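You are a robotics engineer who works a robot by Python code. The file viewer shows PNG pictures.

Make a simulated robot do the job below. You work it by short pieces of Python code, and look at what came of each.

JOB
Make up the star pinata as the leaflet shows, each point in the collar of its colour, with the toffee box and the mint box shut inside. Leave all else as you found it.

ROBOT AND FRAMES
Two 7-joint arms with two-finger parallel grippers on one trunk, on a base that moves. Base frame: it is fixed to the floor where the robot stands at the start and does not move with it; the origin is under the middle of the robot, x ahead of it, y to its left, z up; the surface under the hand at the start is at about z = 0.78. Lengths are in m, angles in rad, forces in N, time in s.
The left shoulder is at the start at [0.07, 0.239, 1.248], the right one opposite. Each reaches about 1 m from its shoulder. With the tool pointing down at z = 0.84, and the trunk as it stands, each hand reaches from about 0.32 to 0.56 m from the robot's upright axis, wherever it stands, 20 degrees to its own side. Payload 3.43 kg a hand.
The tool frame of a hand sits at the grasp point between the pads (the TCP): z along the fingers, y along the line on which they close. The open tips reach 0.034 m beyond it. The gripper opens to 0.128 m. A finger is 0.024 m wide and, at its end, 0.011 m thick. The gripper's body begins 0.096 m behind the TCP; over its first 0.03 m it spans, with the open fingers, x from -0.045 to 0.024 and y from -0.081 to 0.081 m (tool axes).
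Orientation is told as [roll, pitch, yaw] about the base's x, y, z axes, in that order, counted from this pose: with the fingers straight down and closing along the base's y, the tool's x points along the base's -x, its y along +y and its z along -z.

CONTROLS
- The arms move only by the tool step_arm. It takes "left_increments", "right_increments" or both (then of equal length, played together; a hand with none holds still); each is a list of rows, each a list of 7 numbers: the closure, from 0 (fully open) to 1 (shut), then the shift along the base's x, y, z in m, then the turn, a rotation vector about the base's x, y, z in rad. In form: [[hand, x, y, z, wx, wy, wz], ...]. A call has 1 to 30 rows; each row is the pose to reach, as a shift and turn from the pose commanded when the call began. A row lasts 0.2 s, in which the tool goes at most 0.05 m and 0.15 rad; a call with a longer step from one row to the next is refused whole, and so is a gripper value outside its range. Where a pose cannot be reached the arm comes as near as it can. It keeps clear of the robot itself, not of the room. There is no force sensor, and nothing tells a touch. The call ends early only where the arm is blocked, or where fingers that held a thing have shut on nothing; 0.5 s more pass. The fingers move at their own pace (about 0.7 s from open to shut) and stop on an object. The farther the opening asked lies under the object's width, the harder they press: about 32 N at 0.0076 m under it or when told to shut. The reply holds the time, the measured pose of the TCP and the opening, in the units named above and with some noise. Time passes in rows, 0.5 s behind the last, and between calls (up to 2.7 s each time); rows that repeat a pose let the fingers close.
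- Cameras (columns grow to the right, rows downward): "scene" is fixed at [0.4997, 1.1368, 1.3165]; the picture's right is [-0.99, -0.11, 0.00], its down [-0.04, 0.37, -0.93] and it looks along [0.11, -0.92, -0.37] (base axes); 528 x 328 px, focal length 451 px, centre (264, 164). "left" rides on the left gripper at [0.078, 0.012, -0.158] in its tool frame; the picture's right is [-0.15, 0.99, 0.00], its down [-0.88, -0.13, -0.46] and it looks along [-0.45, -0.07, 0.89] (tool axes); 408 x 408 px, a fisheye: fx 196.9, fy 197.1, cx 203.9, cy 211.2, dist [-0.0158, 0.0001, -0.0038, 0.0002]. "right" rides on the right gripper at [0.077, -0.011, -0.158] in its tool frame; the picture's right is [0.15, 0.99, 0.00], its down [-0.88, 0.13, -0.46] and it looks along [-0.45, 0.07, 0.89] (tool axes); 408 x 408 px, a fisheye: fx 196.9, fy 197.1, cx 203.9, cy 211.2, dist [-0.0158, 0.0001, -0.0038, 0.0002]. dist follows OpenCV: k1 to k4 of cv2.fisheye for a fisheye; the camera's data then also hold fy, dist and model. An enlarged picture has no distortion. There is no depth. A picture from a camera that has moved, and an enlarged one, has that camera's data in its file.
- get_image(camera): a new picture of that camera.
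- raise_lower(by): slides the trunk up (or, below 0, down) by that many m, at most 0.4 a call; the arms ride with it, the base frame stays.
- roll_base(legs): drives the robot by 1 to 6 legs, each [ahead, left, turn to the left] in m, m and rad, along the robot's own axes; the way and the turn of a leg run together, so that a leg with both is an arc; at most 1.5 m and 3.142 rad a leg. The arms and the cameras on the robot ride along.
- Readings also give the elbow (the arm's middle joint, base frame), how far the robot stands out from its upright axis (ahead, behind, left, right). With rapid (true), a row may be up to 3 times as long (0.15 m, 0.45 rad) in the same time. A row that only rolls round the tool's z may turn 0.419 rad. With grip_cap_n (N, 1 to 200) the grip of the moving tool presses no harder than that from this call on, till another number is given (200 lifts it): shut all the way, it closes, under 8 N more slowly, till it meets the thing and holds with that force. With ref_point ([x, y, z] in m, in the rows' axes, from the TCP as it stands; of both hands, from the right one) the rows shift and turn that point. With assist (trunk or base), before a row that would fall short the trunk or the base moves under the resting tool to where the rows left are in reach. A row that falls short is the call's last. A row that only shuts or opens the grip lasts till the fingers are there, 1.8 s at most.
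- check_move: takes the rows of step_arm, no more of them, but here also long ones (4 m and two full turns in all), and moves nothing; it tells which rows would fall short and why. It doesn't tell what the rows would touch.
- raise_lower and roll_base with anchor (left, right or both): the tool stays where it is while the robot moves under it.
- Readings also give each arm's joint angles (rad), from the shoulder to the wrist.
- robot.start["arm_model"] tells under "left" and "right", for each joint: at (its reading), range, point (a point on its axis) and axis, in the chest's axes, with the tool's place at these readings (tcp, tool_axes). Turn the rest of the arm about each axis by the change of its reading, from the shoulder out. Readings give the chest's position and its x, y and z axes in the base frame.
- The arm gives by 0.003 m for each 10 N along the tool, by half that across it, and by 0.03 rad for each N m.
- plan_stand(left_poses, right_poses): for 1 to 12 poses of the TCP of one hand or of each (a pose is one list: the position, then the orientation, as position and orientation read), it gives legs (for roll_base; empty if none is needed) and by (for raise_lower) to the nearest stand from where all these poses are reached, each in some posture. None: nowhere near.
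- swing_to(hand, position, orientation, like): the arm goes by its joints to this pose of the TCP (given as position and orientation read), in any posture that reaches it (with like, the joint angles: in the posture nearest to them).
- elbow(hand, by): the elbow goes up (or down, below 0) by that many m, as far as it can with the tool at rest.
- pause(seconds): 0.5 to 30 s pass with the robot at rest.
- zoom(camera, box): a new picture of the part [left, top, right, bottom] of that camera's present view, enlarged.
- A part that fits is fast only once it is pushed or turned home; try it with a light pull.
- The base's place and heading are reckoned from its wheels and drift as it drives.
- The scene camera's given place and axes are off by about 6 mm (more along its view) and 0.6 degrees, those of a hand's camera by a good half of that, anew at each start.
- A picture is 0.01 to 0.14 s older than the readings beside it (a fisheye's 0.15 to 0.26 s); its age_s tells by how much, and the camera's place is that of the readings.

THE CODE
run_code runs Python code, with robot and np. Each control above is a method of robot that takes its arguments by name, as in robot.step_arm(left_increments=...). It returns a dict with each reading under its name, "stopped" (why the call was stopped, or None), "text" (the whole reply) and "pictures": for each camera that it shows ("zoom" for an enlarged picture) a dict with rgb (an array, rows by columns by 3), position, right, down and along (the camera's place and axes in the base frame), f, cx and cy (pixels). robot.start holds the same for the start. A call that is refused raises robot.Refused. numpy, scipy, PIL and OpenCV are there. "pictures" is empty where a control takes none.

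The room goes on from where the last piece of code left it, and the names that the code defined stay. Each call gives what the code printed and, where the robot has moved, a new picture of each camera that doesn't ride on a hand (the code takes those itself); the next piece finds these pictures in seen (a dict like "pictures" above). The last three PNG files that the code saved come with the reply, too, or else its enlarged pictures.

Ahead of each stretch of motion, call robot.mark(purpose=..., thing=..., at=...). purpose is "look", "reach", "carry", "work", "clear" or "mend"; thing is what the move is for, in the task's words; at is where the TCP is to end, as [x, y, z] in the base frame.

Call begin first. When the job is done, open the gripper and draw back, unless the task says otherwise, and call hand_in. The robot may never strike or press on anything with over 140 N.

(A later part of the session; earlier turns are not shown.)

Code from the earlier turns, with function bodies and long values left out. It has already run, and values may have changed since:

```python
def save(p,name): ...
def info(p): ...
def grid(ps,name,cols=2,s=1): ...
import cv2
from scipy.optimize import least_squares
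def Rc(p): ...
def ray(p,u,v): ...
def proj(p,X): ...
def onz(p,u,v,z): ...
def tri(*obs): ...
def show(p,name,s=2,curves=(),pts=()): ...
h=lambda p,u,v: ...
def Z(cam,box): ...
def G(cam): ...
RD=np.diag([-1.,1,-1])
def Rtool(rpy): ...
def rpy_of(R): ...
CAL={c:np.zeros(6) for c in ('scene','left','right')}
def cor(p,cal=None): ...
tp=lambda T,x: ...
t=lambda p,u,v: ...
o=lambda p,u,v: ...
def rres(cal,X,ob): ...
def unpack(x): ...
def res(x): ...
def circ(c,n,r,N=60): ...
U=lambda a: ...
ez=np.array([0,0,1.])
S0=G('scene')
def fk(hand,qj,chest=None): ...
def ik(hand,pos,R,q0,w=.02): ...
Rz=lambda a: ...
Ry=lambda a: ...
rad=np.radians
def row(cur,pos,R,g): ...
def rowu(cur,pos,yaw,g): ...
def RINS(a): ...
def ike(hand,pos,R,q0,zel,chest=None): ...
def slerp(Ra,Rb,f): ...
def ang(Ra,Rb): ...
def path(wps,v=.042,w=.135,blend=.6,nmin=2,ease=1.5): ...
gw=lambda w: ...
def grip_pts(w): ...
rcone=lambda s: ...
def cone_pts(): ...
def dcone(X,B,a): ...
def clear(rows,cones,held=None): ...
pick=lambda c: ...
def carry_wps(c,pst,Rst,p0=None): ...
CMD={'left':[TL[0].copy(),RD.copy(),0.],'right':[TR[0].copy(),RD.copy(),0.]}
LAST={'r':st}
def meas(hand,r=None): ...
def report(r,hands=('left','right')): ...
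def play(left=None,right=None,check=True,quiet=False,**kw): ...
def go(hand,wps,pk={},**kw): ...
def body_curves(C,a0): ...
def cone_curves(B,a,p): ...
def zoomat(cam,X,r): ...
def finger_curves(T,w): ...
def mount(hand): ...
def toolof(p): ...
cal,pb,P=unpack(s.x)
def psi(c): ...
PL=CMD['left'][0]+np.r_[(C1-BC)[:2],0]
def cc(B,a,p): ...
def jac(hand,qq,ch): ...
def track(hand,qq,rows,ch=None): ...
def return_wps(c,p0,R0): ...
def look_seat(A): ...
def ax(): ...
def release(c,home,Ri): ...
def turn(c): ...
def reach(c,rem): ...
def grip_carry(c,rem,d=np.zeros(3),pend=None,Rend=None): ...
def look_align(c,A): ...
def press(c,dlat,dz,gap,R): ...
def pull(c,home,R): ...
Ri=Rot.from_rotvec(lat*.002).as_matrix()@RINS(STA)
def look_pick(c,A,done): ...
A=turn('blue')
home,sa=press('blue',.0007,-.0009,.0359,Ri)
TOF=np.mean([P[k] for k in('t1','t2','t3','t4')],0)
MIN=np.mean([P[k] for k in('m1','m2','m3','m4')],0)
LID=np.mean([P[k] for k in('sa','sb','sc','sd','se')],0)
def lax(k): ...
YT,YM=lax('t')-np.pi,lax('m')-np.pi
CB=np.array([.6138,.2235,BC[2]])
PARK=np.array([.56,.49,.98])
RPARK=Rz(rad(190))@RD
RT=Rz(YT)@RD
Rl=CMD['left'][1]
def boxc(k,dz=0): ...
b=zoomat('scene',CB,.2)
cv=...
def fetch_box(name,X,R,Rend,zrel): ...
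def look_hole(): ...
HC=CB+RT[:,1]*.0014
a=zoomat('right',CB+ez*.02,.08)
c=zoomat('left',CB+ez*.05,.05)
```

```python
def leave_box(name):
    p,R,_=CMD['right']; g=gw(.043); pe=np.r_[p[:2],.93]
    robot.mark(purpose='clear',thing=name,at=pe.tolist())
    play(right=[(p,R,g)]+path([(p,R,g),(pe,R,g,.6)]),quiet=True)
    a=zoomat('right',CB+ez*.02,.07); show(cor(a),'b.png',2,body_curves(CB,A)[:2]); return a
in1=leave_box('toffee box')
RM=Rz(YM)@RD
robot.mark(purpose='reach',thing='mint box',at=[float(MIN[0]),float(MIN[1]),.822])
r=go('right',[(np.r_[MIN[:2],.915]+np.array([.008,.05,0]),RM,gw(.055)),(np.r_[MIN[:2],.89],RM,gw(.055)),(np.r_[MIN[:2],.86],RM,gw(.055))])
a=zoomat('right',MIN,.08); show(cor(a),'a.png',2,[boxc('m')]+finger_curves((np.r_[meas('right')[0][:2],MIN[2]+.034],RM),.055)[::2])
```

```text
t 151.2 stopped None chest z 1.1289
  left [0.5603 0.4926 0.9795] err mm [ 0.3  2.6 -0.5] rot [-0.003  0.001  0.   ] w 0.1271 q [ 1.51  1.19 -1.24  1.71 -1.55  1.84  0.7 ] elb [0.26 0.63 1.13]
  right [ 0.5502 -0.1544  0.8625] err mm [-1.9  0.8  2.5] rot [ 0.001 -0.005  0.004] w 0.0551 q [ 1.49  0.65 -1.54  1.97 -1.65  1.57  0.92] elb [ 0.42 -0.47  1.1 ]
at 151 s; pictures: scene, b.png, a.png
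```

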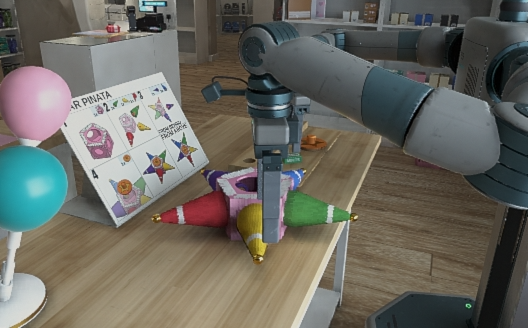

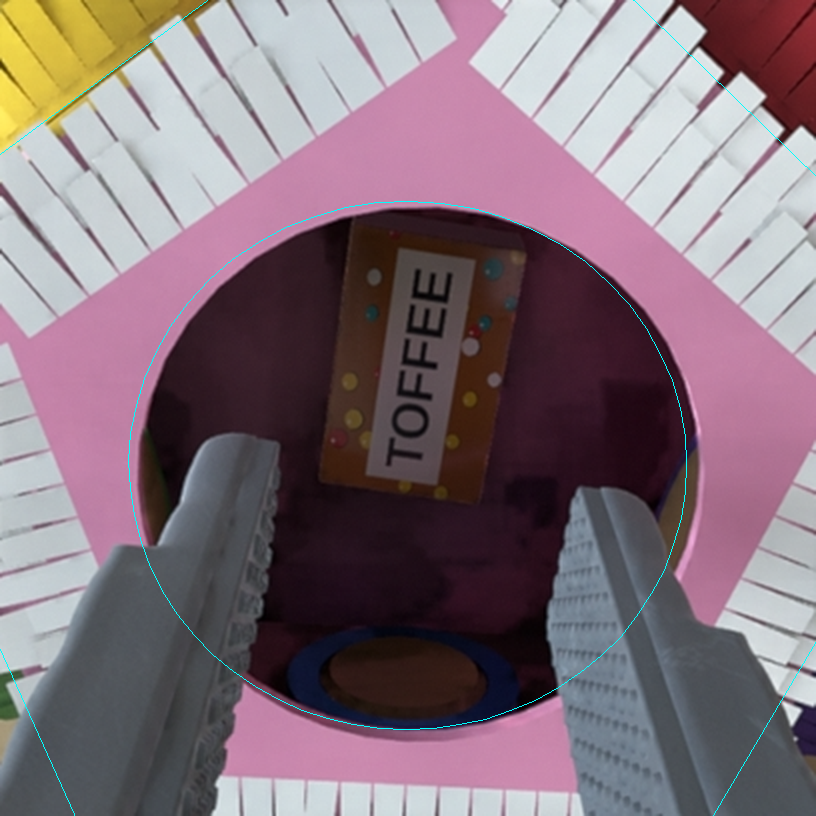

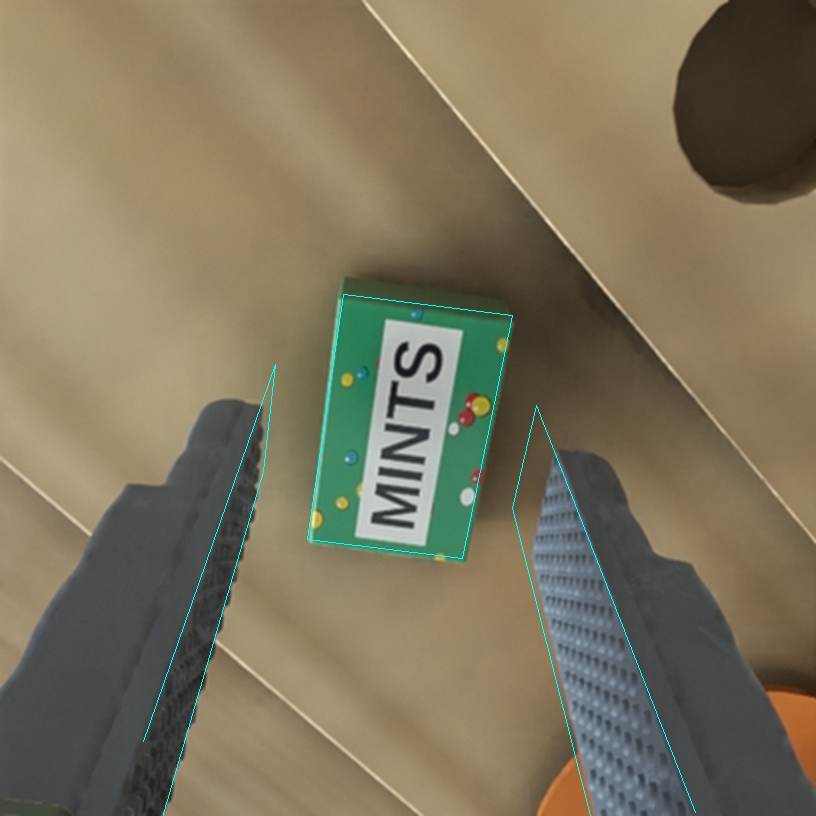

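```python
pg=np.r_[MIN[:2]+np.array([.0015,-.001]),.821]
robot.mark(purpose='reach',thing='mint box',at=pg.tolist())
r=play(right=path([tuple(CMD['right']),(pg,RM,gw(.055),.5)])+[(pg,RM,1)])
assert .03<r['right_grip_width']<.04
HC=HC+RT[:,1]*.0006
pe=HC+ez*.843
robot.mark(purpose='carry',thing='mint box',at=pe.tolist())
d=CB-pg; d[2]=0; d/=np.linalg.norm(d)
rows=path([tuple(CMD['right']),(pg+ez*.05,RM,1,.7),(np.r_[pg[:2],.925]+d*.07,slerp(RM,RT,.15),1),(HC+ez*.955-d*.07,RT,1),(HC+ez*.945,RT,1,.55),(HC+ez*.915,RT,1,.3),(pe,RT,1,.42)])
print(len(rows),np.array([x[0] for x in rows[-12:]]))
r=play(right=rows)
a=zoomat('right',CB+ez*.02,.08); show(cor(a),'a.png',2,body_curves(CB,A)[:2])
```

```text
t 154.0 stopped None chest z 1.1289
  left [0.5604 0.4926 0.9795] err mm [ 0.4  2.6 -0.5] rot [-0.003  0.001  0.   ] w 0.1271 q [ 1.51  1.19 -1.24  1.71 -1.55  1.84  0.7 ] elb [0.26 0.63 1.13]
  right [ 0.5521 -0.1556  0.823 ] err mm [-1.5  0.6  2. ] rot [-0.004 -0.001  0.005] w 0.0352 q [ 1.43  0.65 -1.57  1.95 -1.71  1.54  0.9 ] elb [ 0.43 -0.47  1.08]
21 [[0.6004 0.1288 0.9516]
 [0.6058 0.1615 0.9529]
 [0.6096 0.1855 0.9503]
 [0.6131 0.2071 0.9466]
 [0.6151 0.2202 0.9394]
 [0.6155 0.2224 0.9277]
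 [0.6155 0.2224 0.914 ]
 [0.6155 0.2224 0.8975]
 [0.6155 0.2224 0.8799]
 [0.6155 0.2224 0.8624]
 [0.6155 0.2224 0.8481]
 [0.6155 0.2224 0.843 ]]
t 158.7 stopped None chest z 1.1267
  left [0.5604 0.4927 0.9795] err mm [ 0.4  2.7 -0.5] rot [-0.003  0.001  0.   ] w 0.1271 q [ 1.52  1.18 -1.24  1.71 -1.55  1.85  0.7 ] elb [0.26 0.62 1.13]
  right [0.6138 0.2231 0.8461] err mm [-1.7  0.7  3.1] rot [-0.004 -0.004 -0.   ] w 0.0352 q [ 1.51 -0.28 -1.6   0.96 -1.62  1.52  0.25] elb [ 0.47 -0.09  1.1 ]
at 159 s; pictures: scene, a.png
```

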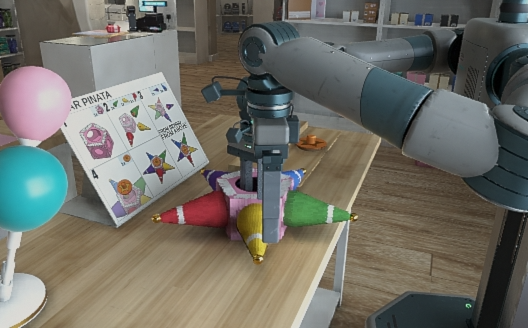

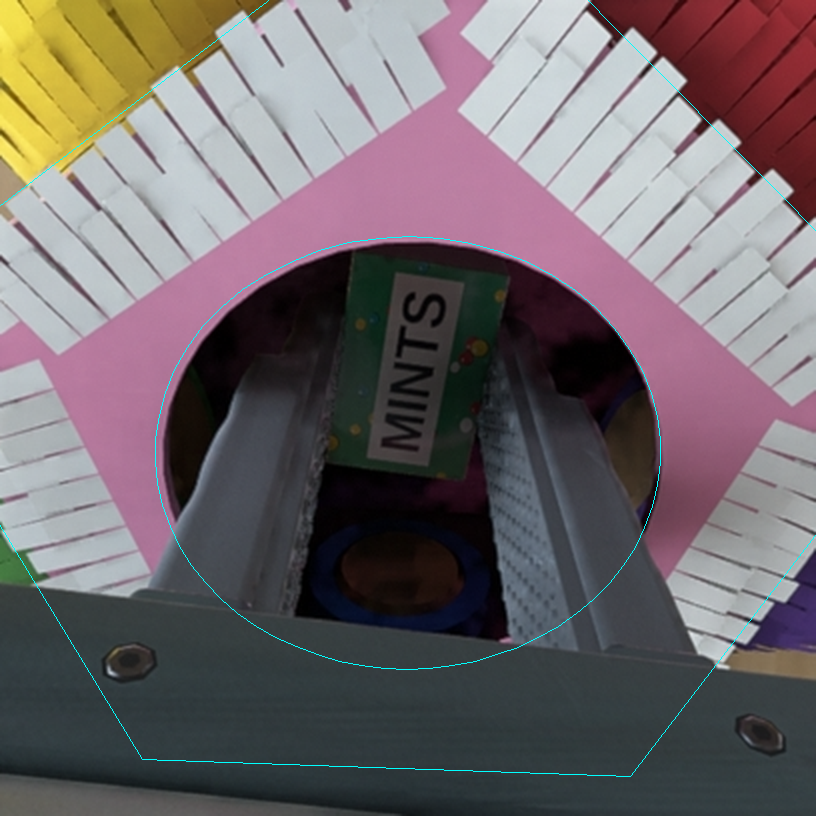

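```python
in2=leave_box('mint box')
RLID=Rz(YT-rad(20))@RD
robot.mark(purpose='reach',thing='lid',at=[float(LID[0]),float(LID[1]),.836])
lp=LID[:2]+np.array([.0012,-.0004])
r=go('right',[(np.r_[lp,.92]+np.array([.01,.05,0]),RLID,gw(.055)),(np.r_[lp,.895],RLID,gw(.055)),(np.r_[lp,.872],RLID,gw(.055))])
lidc=lambda L:[circ(L,ez,.052),circ(L+ez*.022,ez,.0125),circ(L+ez*.0195,ez,.015)]
a=zoomat('right',LID,.07); show(cor(a),'a.png',2,lidc(LID)+finger_curves((np.r_[meas('right')[0][:2],LID[2]+.034],RLID),.055)[::2])
c=zoomat('scene',LID,.05); show(cor(c),'c.png',2,lidc(LID)+[circ(LID-ez*.004,ez,.052),circ(LID-ez*.016,ez,.043)])
```

```text
t 165.3 stopped None chest z 1.1299
  left [0.5604 0.4921 0.9798] err mm [ 0.4  2.1 -0.2] rot [-0.001  0.002  0.   ] w 0.1271 q [ 1.51  1.19 -1.25  1.71 -1.56  1.84  0.7 ] elb [0.26 0.62 1.13]
  right [ 0.4957 -0.2935  0.8743] err mm [-1.1  0.1  2.3] rot [ 0.001 -0.004 -0.   ] w 0.0553 q [ 1.49  1.02 -1.52  2.16 -1.62  1.57  0.49] elb [ 0.32 -0.58  1.11]
at 165 s; pictures: scene, b.png, a.png, c.png
```

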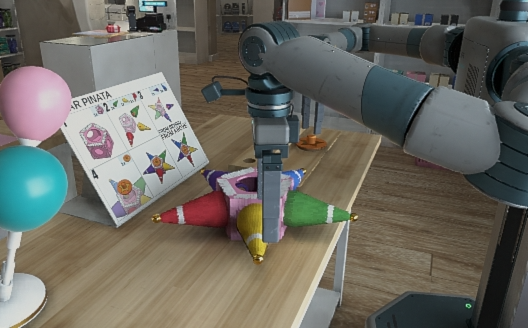

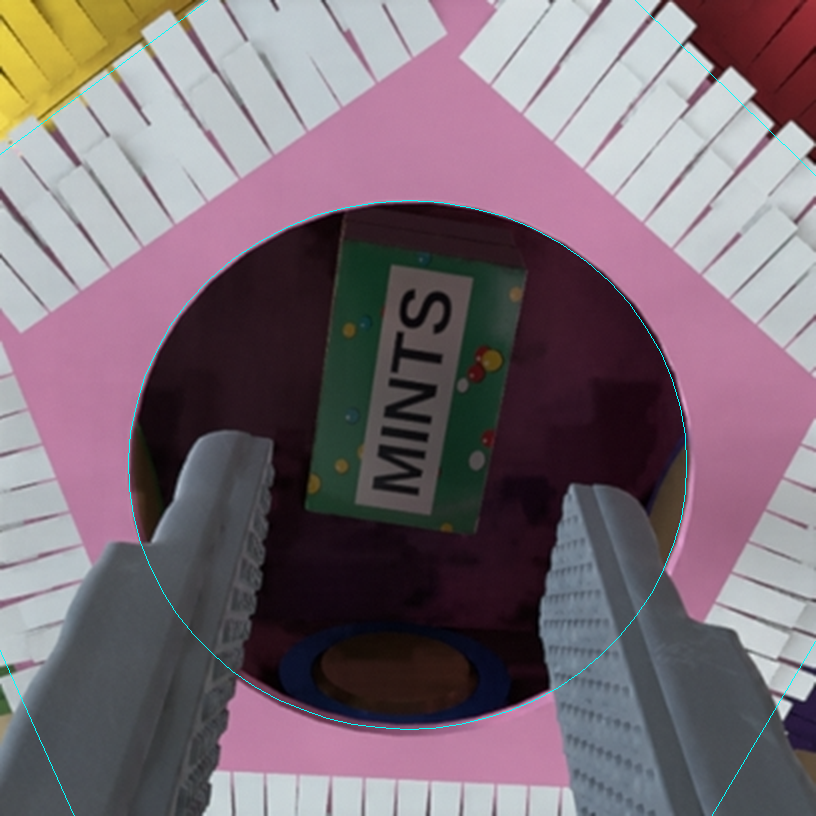

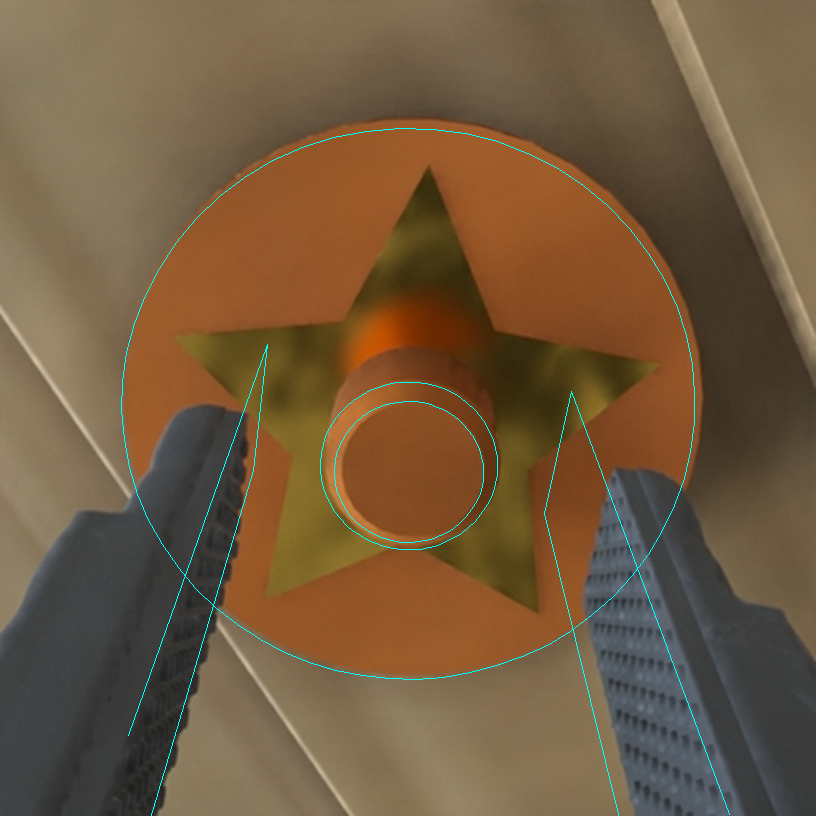

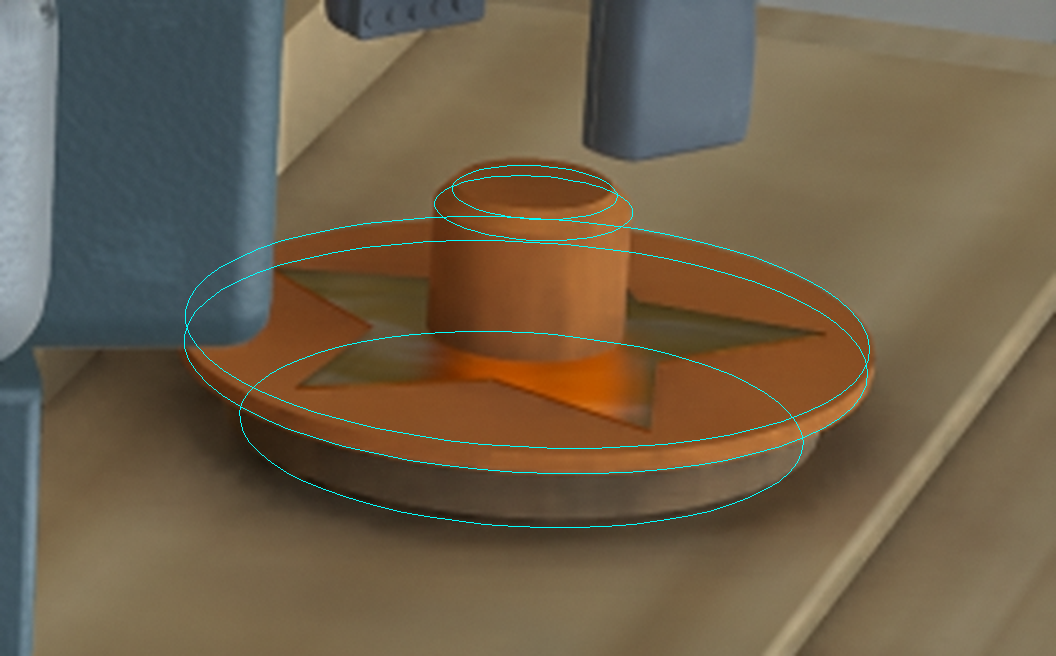

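```python
pg=np.r_[lp,.8345]+RLID[:,1]*.0006+RLID[:,0]*.0005
robot.mark(purpose='reach',thing='lid',at=pg.tolist())
r=play(right=path([tuple(CMD['right']),(pg,RLID,gw(.045),.5)])+[(pg,RLID,1)],grip_cap_n=200)
assert .025<r['right_grip_width']<.034
BOXL=[120,100,300,270]; lg0=Z('right',BOXL); ZG=meas('right')[0][2]
ZH=.8345+(.8835-.8004)
robot.mark(purpose='carry',thing='lid',at=(HC+ez*ZH).tolist())
d=CB-pg; d[2]=0; d/=np.linalg.norm(d)
r=go('right',[(pg+ez*.05,RLID,1,.7),(np.r_[pg[:2],.935]+d*.07,slerp(RLID,RT,.15),1),(HC+ez*.965-d*.07,RT,1),(HC+ez*.955,RT,1,.6),(HC+ez*(ZH+.021),RT,1,.35)])
lg1=Z('right',BOXL); grid([lg0,lg1],'a.png',s=2)
lr=zoomat('right',CB+ez*.05,.095); show(cor(lr),'b.png',3,body_curves(CB,A)[:2])
ll=zoomat('left',CB+ez*.055,.055); show(cor(ll),'c.png',2,body_curves(CB,A)[:2])
```

```text
t 167.0 stopped None chest z 1.1299
  left [0.5603 0.4922 0.9798] err mm [ 0.3  2.2 -0.2] rot [-0.001  0.002  0.   ] w 0.1271 q [ 1.51  1.19 -1.25  1.71 -1.56  1.84  0.7 ] elb [0.26 0.62 1.13]
  right [ 0.4966 -0.2942  0.8374] err mm [-0.9 -0.4  2.9] rot [ 0.002 -0.003 -0.   ] w 0.0281 q [ 1.42  1.01 -1.54  2.15 -1.7   1.52  0.48] elb [ 0.32 -0.59  1.09]
t 172.1 stopped None chest z 1.1272
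  left [0.5604 0.4926 0.9795] err mm [ 0.4  2.6 -0.5] rot [-0.003  0.001  0.   ] w 0.1271 q [ 1.52  1.18 -1.24  1.71 -1.55  1.84  0.7 ] elb [0.26 0.63 1.13]
  right [0.6149 0.2224 0.9396] err mm [-0.6 -0.   1. ] rot [ 0.003  0.001 -0.005] w 0.0281 q [ 1.64 -0.28 -1.52  0.96 -1.54  1.63  0.25] elb [ 0.47 -0.09  1.16]
at 172 s; pictures: scene, a.png, b.png, c.png
```

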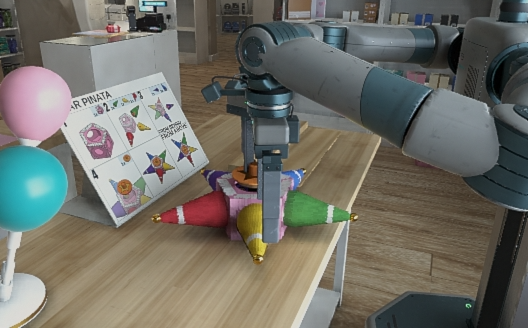

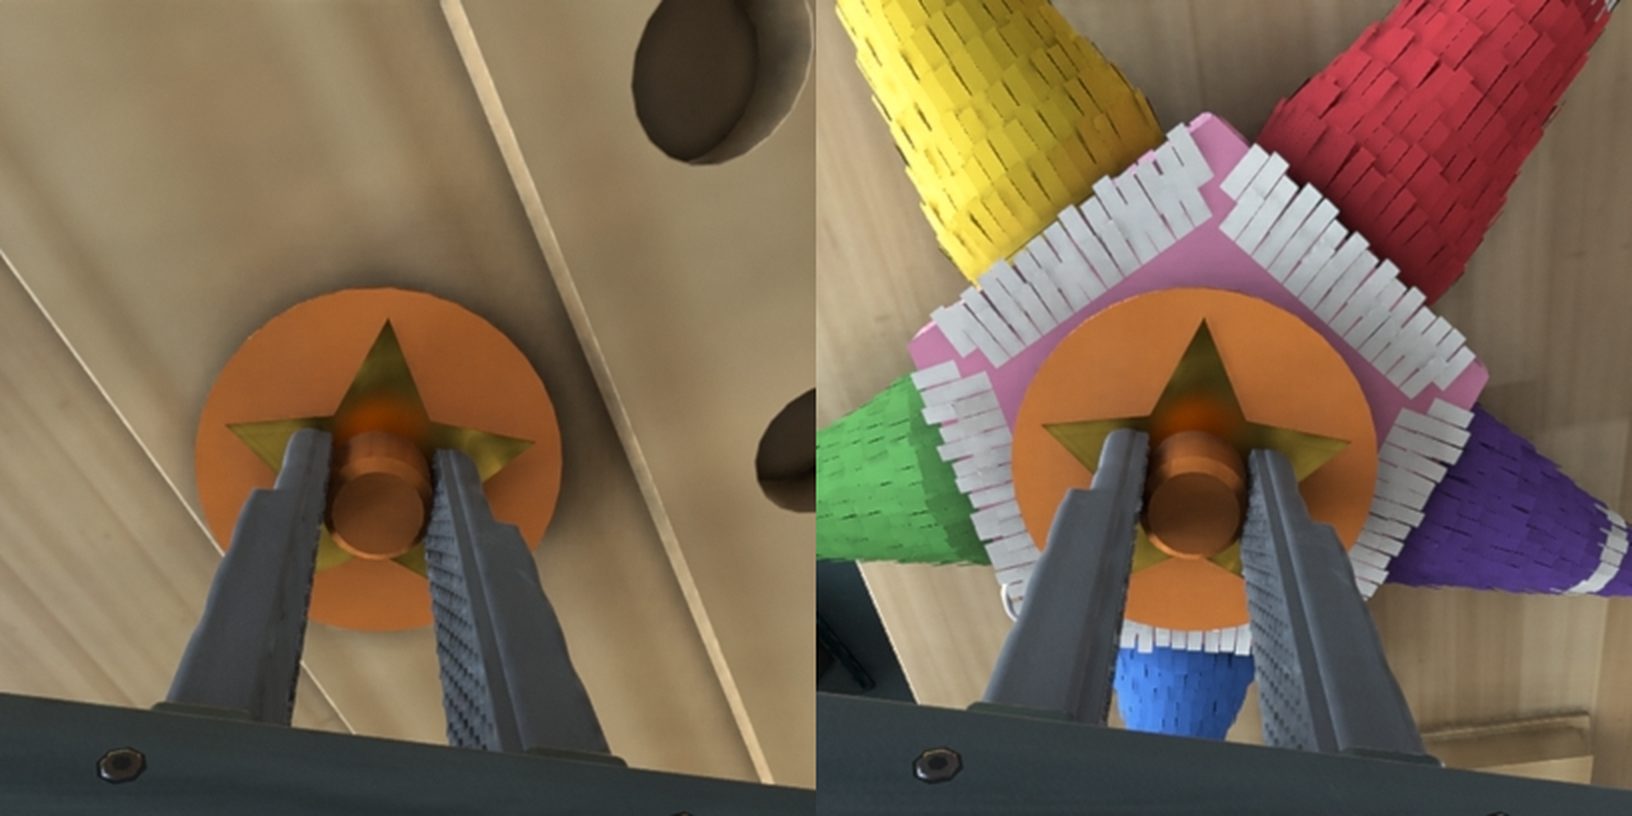

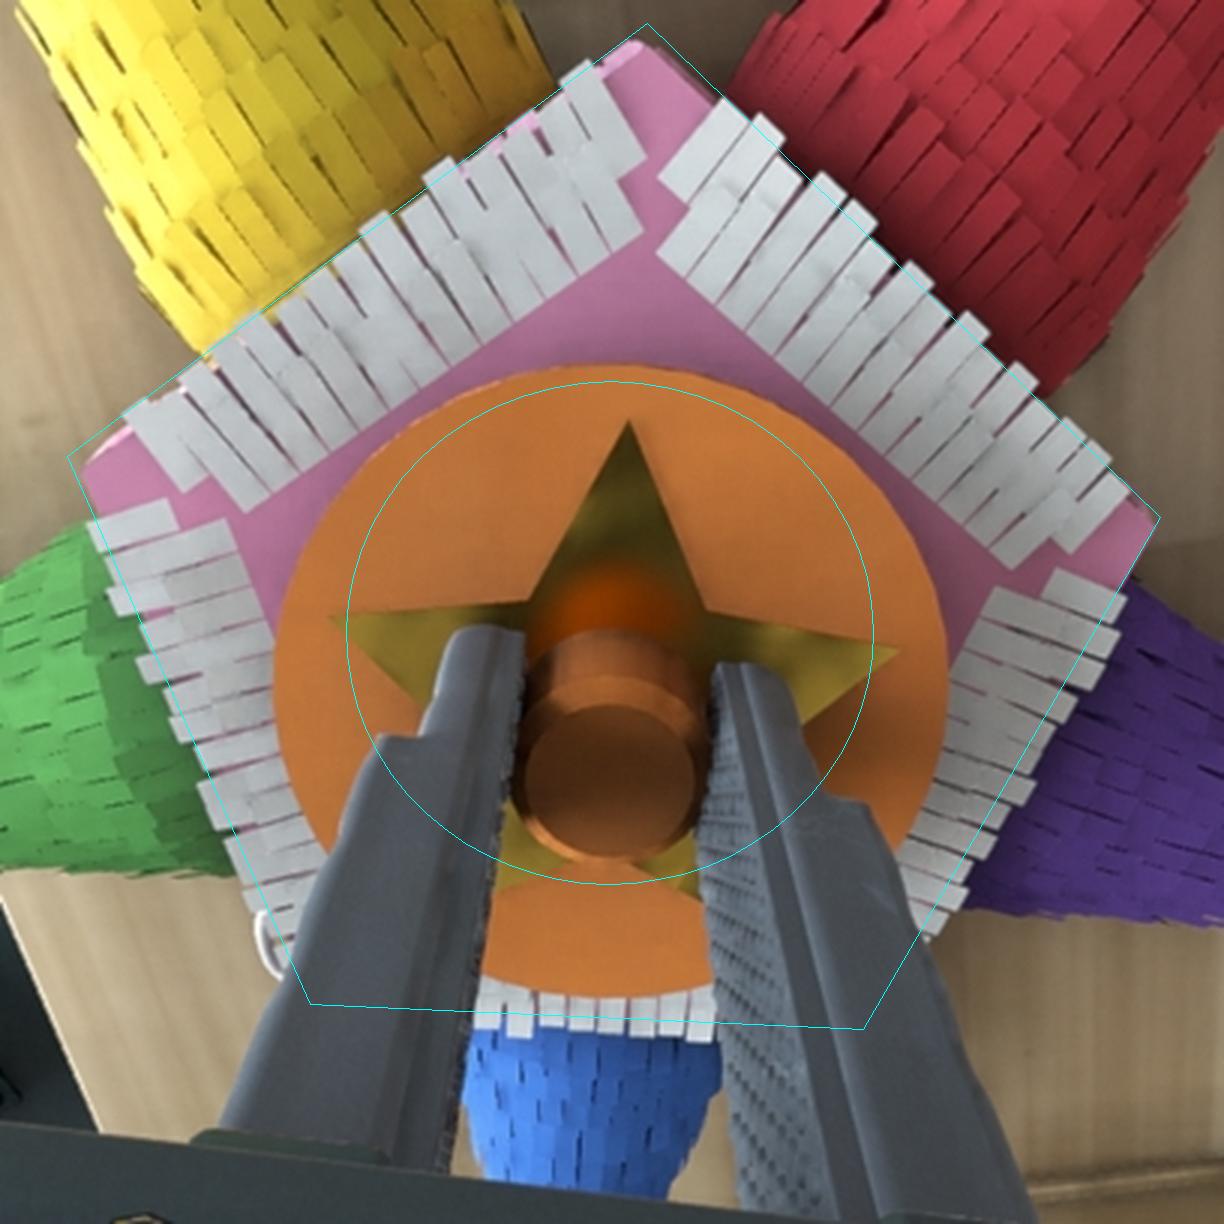

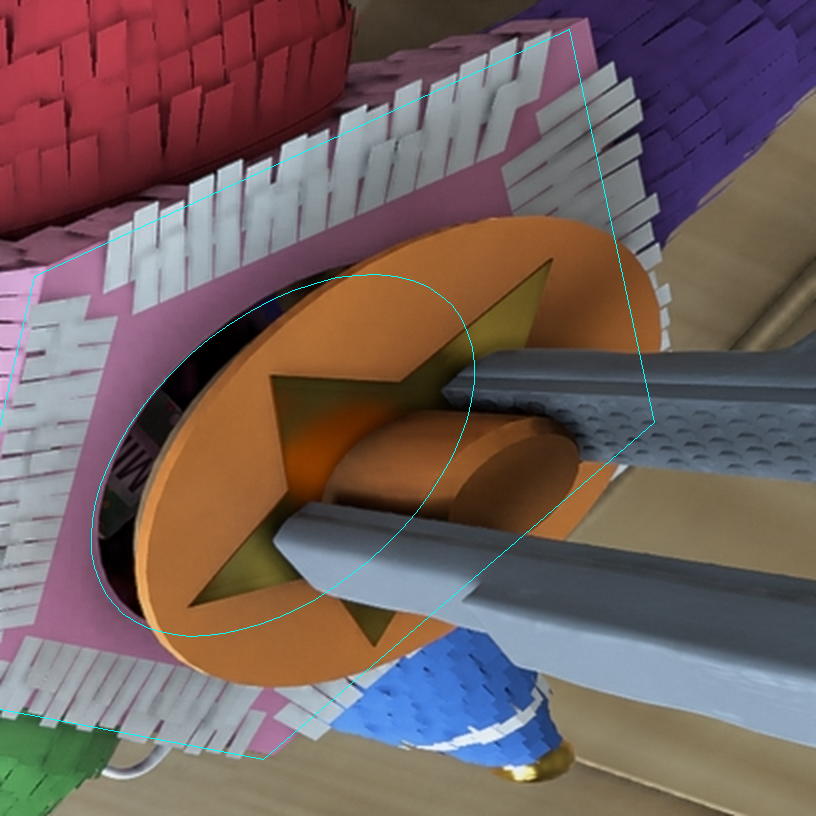

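```python
fr=[(0,1,t(lr,645,232)),(0,-1,t(lr,656,254)),(-1,1,t(lr,1013,570)),(-1,-1,t(lr,997,587)),(1,-1,t(lr,246,513)),(1,1,t(lr,226,519)),
(0,1,h(ll,117,318)),(0,-1,h(ll,133,313)),(-1,1,h(ll,490,160)),(-1,-1,h(ll,501,169)),(1,-1,h(ll,40,623)),(1,1,h(ll,27,637))]
sp=[(0,t(lr,629,420)),(-1,t(lr,901,651)),(1,t(lr,328,618)),(0,h(ll,271,376)),(-1,h(ll,553,258)),(1,h(ll,188,607)),(2,h(ll,374,647))]
RS=np.mean([np.linalg.norm(P[k]-LID) for k in('sa','sb','sc','sd','se')]); print(RS)
def lidfit(fr,sp):
    def f(x):
        r=[]; off=lambda ob:(x[10:13] if ob[0]['cam']=='left' else 0)
        for k,sg,ob in fr: r+=list(rres(CAL,x[:3]+x[4]*U(x[3]+k*2*np.pi/5+sg*x[5])+off(ob),ob)/.0003)
        for k,ob in sp: r+=list(rres(CAL,x[:3]+x[6:9]+RS*U(x[3]+x[9]+k*2*np.pi/5)+off(ob),ob)/.0003)
        return np.r_[r,x[10:13]/.002,(x[2]-.8798)/.0015]
    s=least_squares(f,np.r_[CB[:2],.88,rad(63),.067,.03,0,0,.025,0,0,0,0]); print('body',s.x[:6],'lid-body',s.x[6:10],'off',s.x[10:],'max',abs(s.fun).max()); return s.x
xf=lidfit(fr,sp)
```

```text
0.045492225403022765
body [0.6138 0.2221 0.881  1.0719 0.0664 0.0186] lid-body [-0.0005  0.0001  0.0243  0.0228] off [0.0022 0.0022 0.0015] max 5.9925849419440835
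at 172 s; pictures: none, as the robot has not moved
```

```python
hl=CMD['right'][0]+np.array([.0007,0,-.0208])
robot.mark(purpose='work',thing='lid',at=hl.tolist())
r=play(right=[(hl+ez*g,RT,1) for g in(.017,.013,.009,.005,.001,-.003,-.006)])
l1=zoomat('left',CB+ez*.055,.05); show(cor(l1),'a.png',3)
l2=zoomat('right',CB+ez*.05,.095); show(cor(l2),'b.png',2)
BOXSC=[218,160,262,200]
l3=Z('scene',BOXSC); show(cor(l3),'c.png',2,[circ(CB+ez*.0495,ez,.0525),circ(CB+ez*.0535,ez,.0525)])
```

```text
t 173.8 stopped None chest z 1.1268
  left [0.5604 0.4932 0.9802] err mm [0.4 3.2 0.2] rot [-0.001 -0.     0.   ] w 0.1271 q [ 1.52  1.18 -1.24  1.71 -1.55  1.84  0.7 ] elb [0.26 0.63 1.13]
  right [0.6147 0.2224 0.9197] err mm [-1.5 -0.   7.9] rot [ 0.006 -0.    -0.005] w 0.0281 q [ 1.61 -0.28 -1.54  0.96 -1.55  1.6   0.25] elb [ 0.47 -0.09  1.14]
at 174 s; pictures: scene, a.png, b.png, c.png
```

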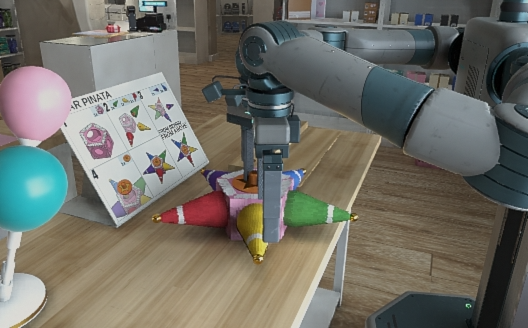

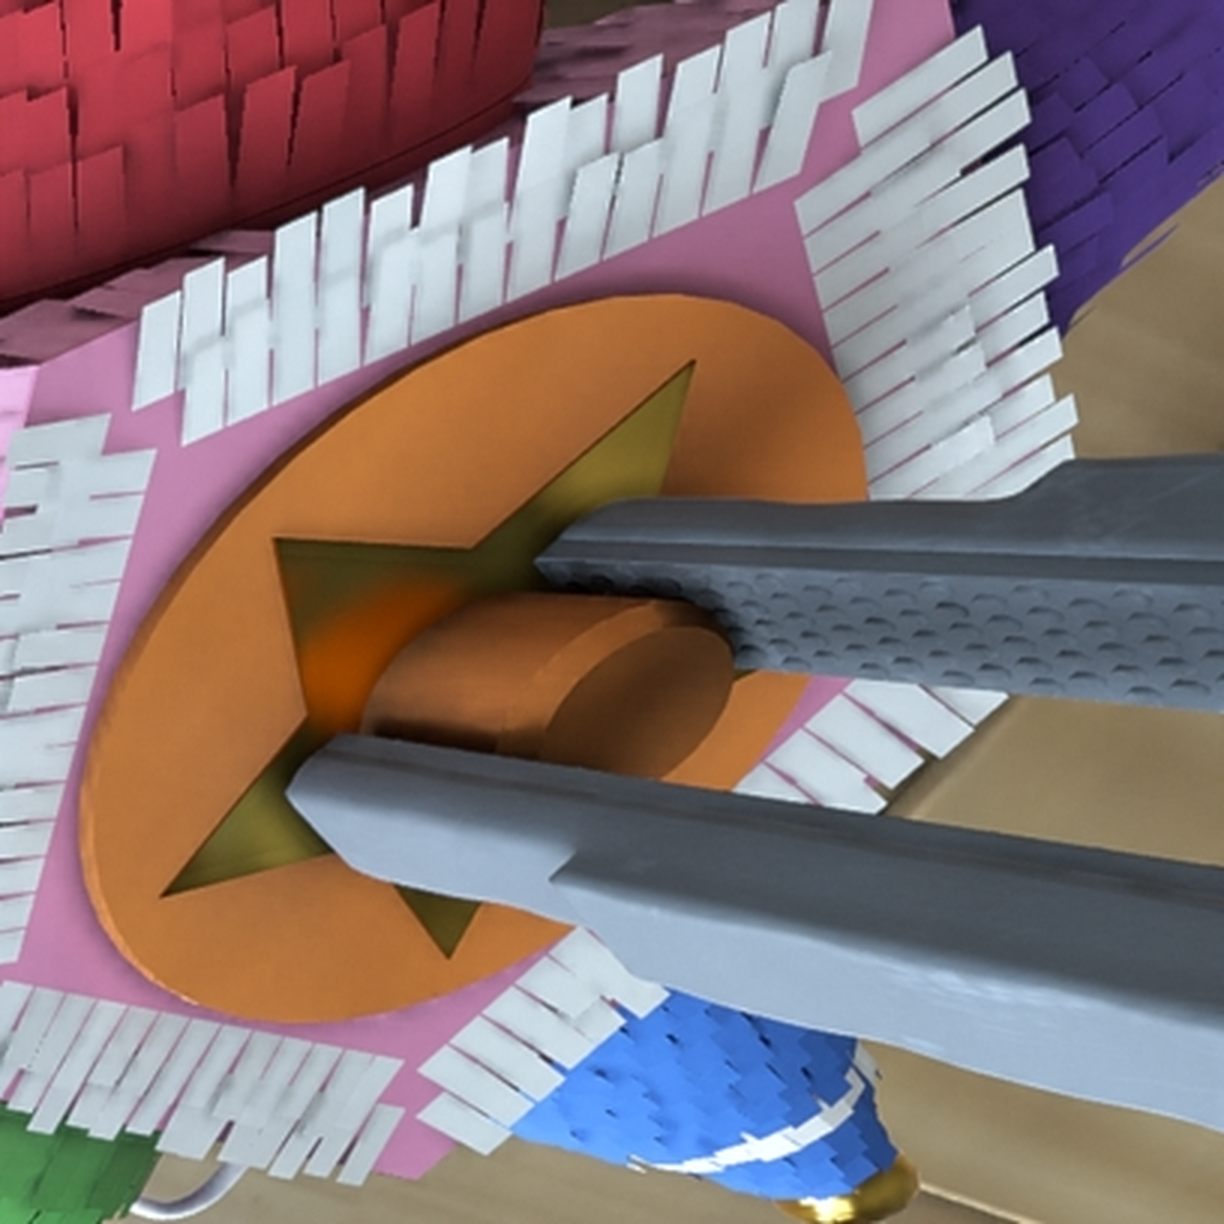

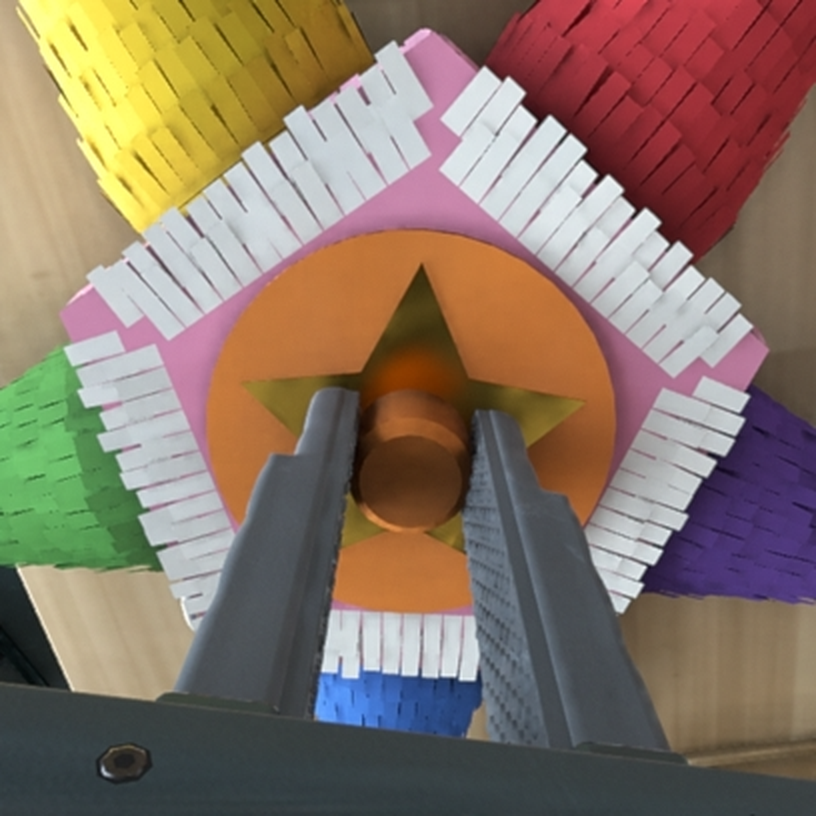

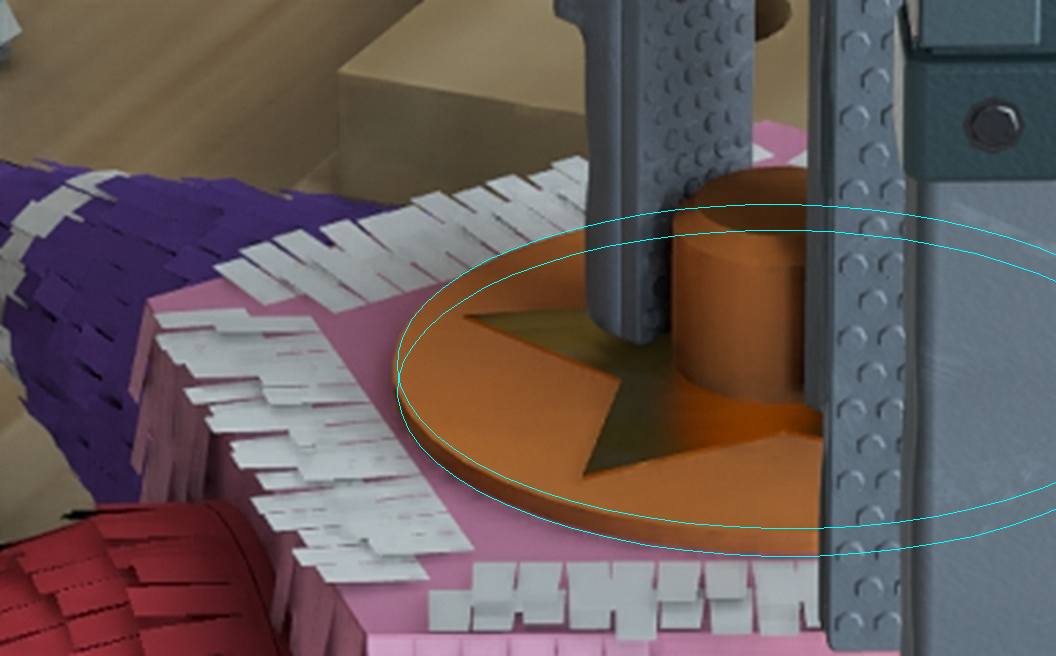

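```python
q1=Z('right',BOXL)
robot.mark(purpose='work',thing='lid',at=(hl+ez*.0035).tolist())
r=play(right=[(hl+ez*g,RT,1) for g in(0,.0035)])
q2=Z('right',BOXL); l4=Z('scene',BOXSC)
grid([q1,q2],'a.png',s=2); grid([l3,l4],'b.png',s=1.5)
def shift(a,b,box):
    x0,y0,x1,y1=box; f=lambda p:cv2.cvtColor(p['rgb'][y0:y1,x0:x1],cv2.COLOR_RGB2GRAY).astype(np.float32)
    A_,B_=f(a),f(b); return np.round(cv2.phaseCorrelate(A_,B_,cv2.createHanningWindow(A_.shape[::-1],cv2.CV_32F))[0],2)
print('scene px: body',shift(l3,l4,(70,140,190,310)),'lid',shift(l3,l4,(225,140,330,250)),'| hand cam body',shift(q1,q2,(130,70,270,140)))
```

```text
t 174.8 stopped None chest z 1.1279
  left [0.5606 0.4927 0.9804] err mm [0.6 2.7 0.4] rot [-0.003  0.001  0.   ] w 0.1271 q [ 1.52  1.18 -1.24  1.72 -1.55  1.84  0.7 ] elb [0.26 0.63 1.13]
  right [0.6149 0.2216 0.9224] err mm [-1.3 -0.8  1.1] rot [ 0.002  0.001 -0.004] w 0.0281 q [ 1.62 -0.28 -1.54  0.97 -1.55  1.61  0.26] elb [ 0.47 -0.09  1.15]
scene px: body [ 2.41 -9.5 ] lid [ 2.33 -9.97] | hand cam body [-0.06  0.01]
at 175 s; pictures: scene, a.png, b.png
```

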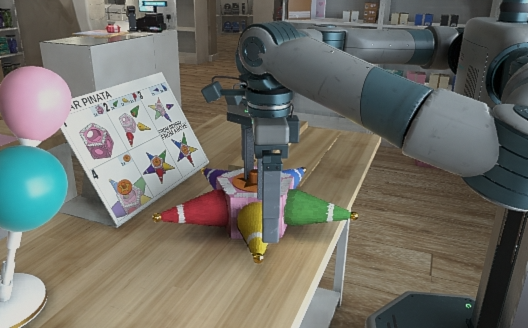

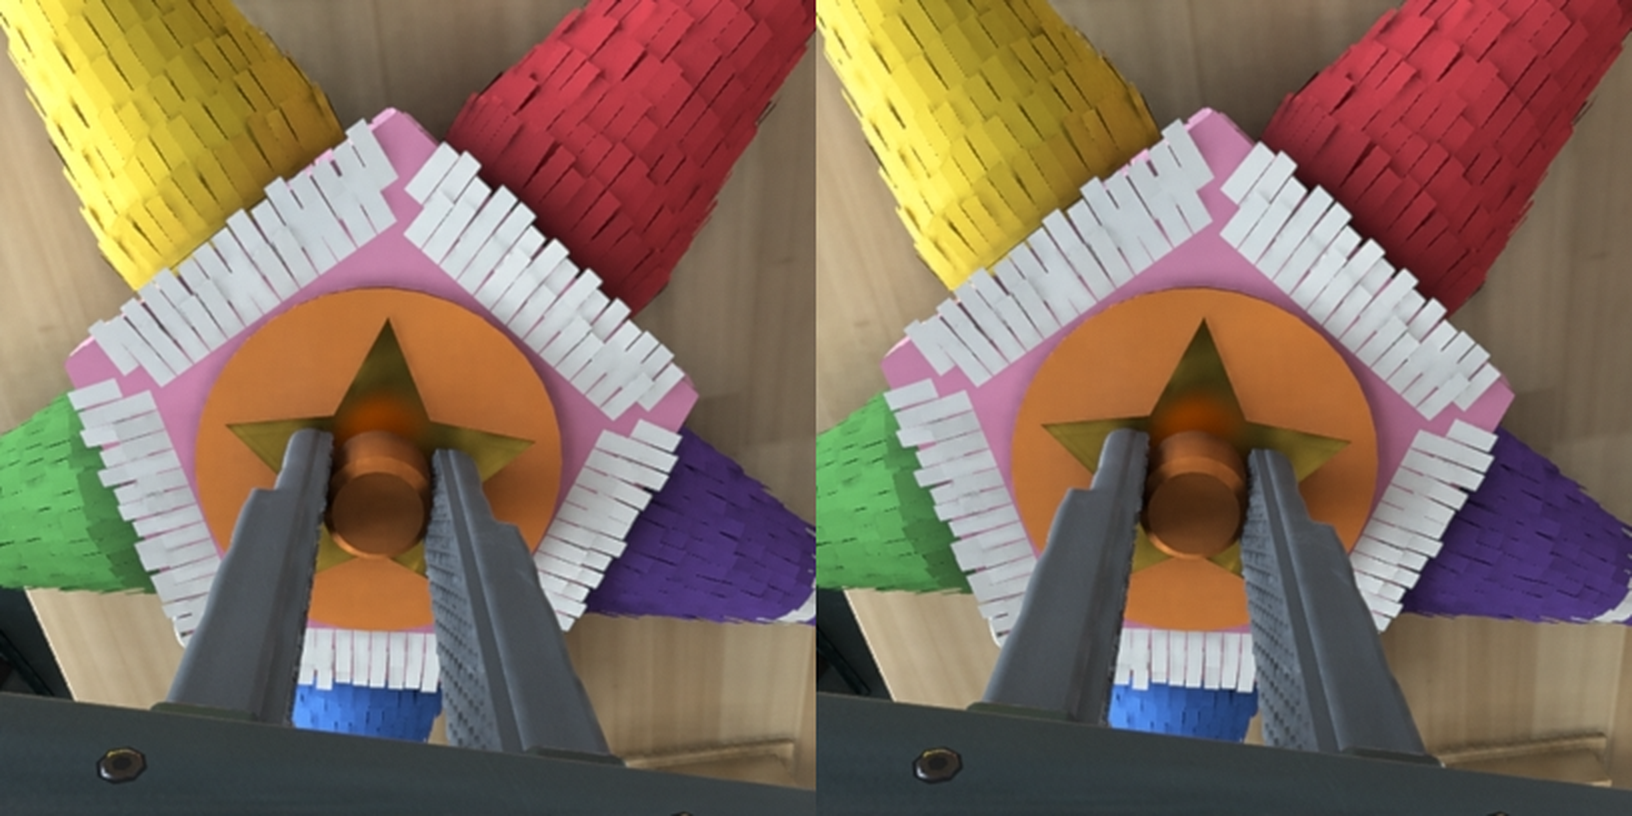

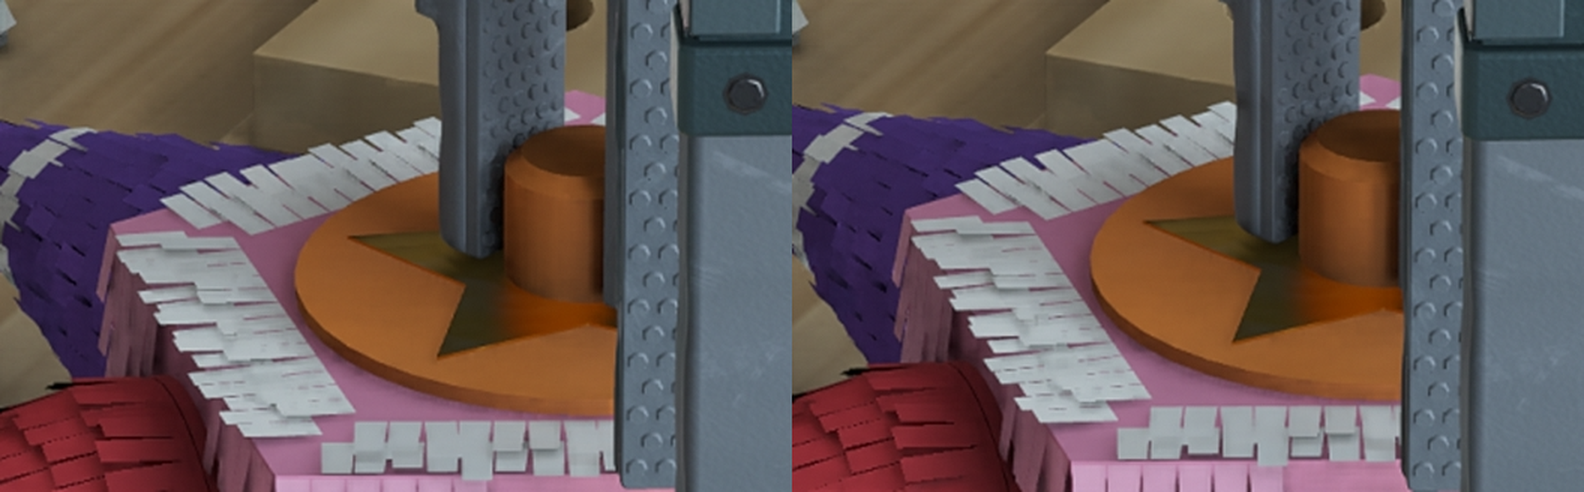

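```python
pe=np.array([.53,-.08,.99]); h0=hl-ez*.0005
robot.mark(purpose='clear',thing='lid',at=pe.tolist())
r=play(right=[(hl+ez*.0012,RT,1),(h0,RT,1),(h0,RT,gw(.055))]+path([(h0,RT,gw(.055)),(h0+ez*.045,RT,gw(.085),.6),(pe,RT,0.)]))
f1=zoomat('scene',CB,.2); cv=[]
for k in range(5):
    n=U(A+(k+.5)*2*np.pi/5); cv+=cone_curves(CB+n*.078,n,f1)[2:]
show(cor(f1),'a.png',2,cv)
f2=zoomat('left',CB,.13); show(f2,'b.png',2)
grid([S0,G('scene')],'c.png',s=1.5)
```

```text
t 178.4 stopped None chest z 1.1274
  left [0.5605 0.4928 0.9801] err mm [0.5 2.8 0.1] rot [-0.003  0.001  0.   ] w 0.1271 q [ 1.51  1.19 -1.24  1.71 -1.55  1.84  0.7 ] elb [0.26 0.62 1.13]
  right [ 0.5282 -0.0798  0.9923] err mm [-1.8  0.2  2.3] rot [ 0.003 -0.005  0.002] w 0.1278 q [ 1.68  0.48 -1.43  1.95 -1.41  1.71  0.48] elb [ 0.46 -0.41  1.18]
at 178 s; pictures: scene, a.png, b.png, c.png
```

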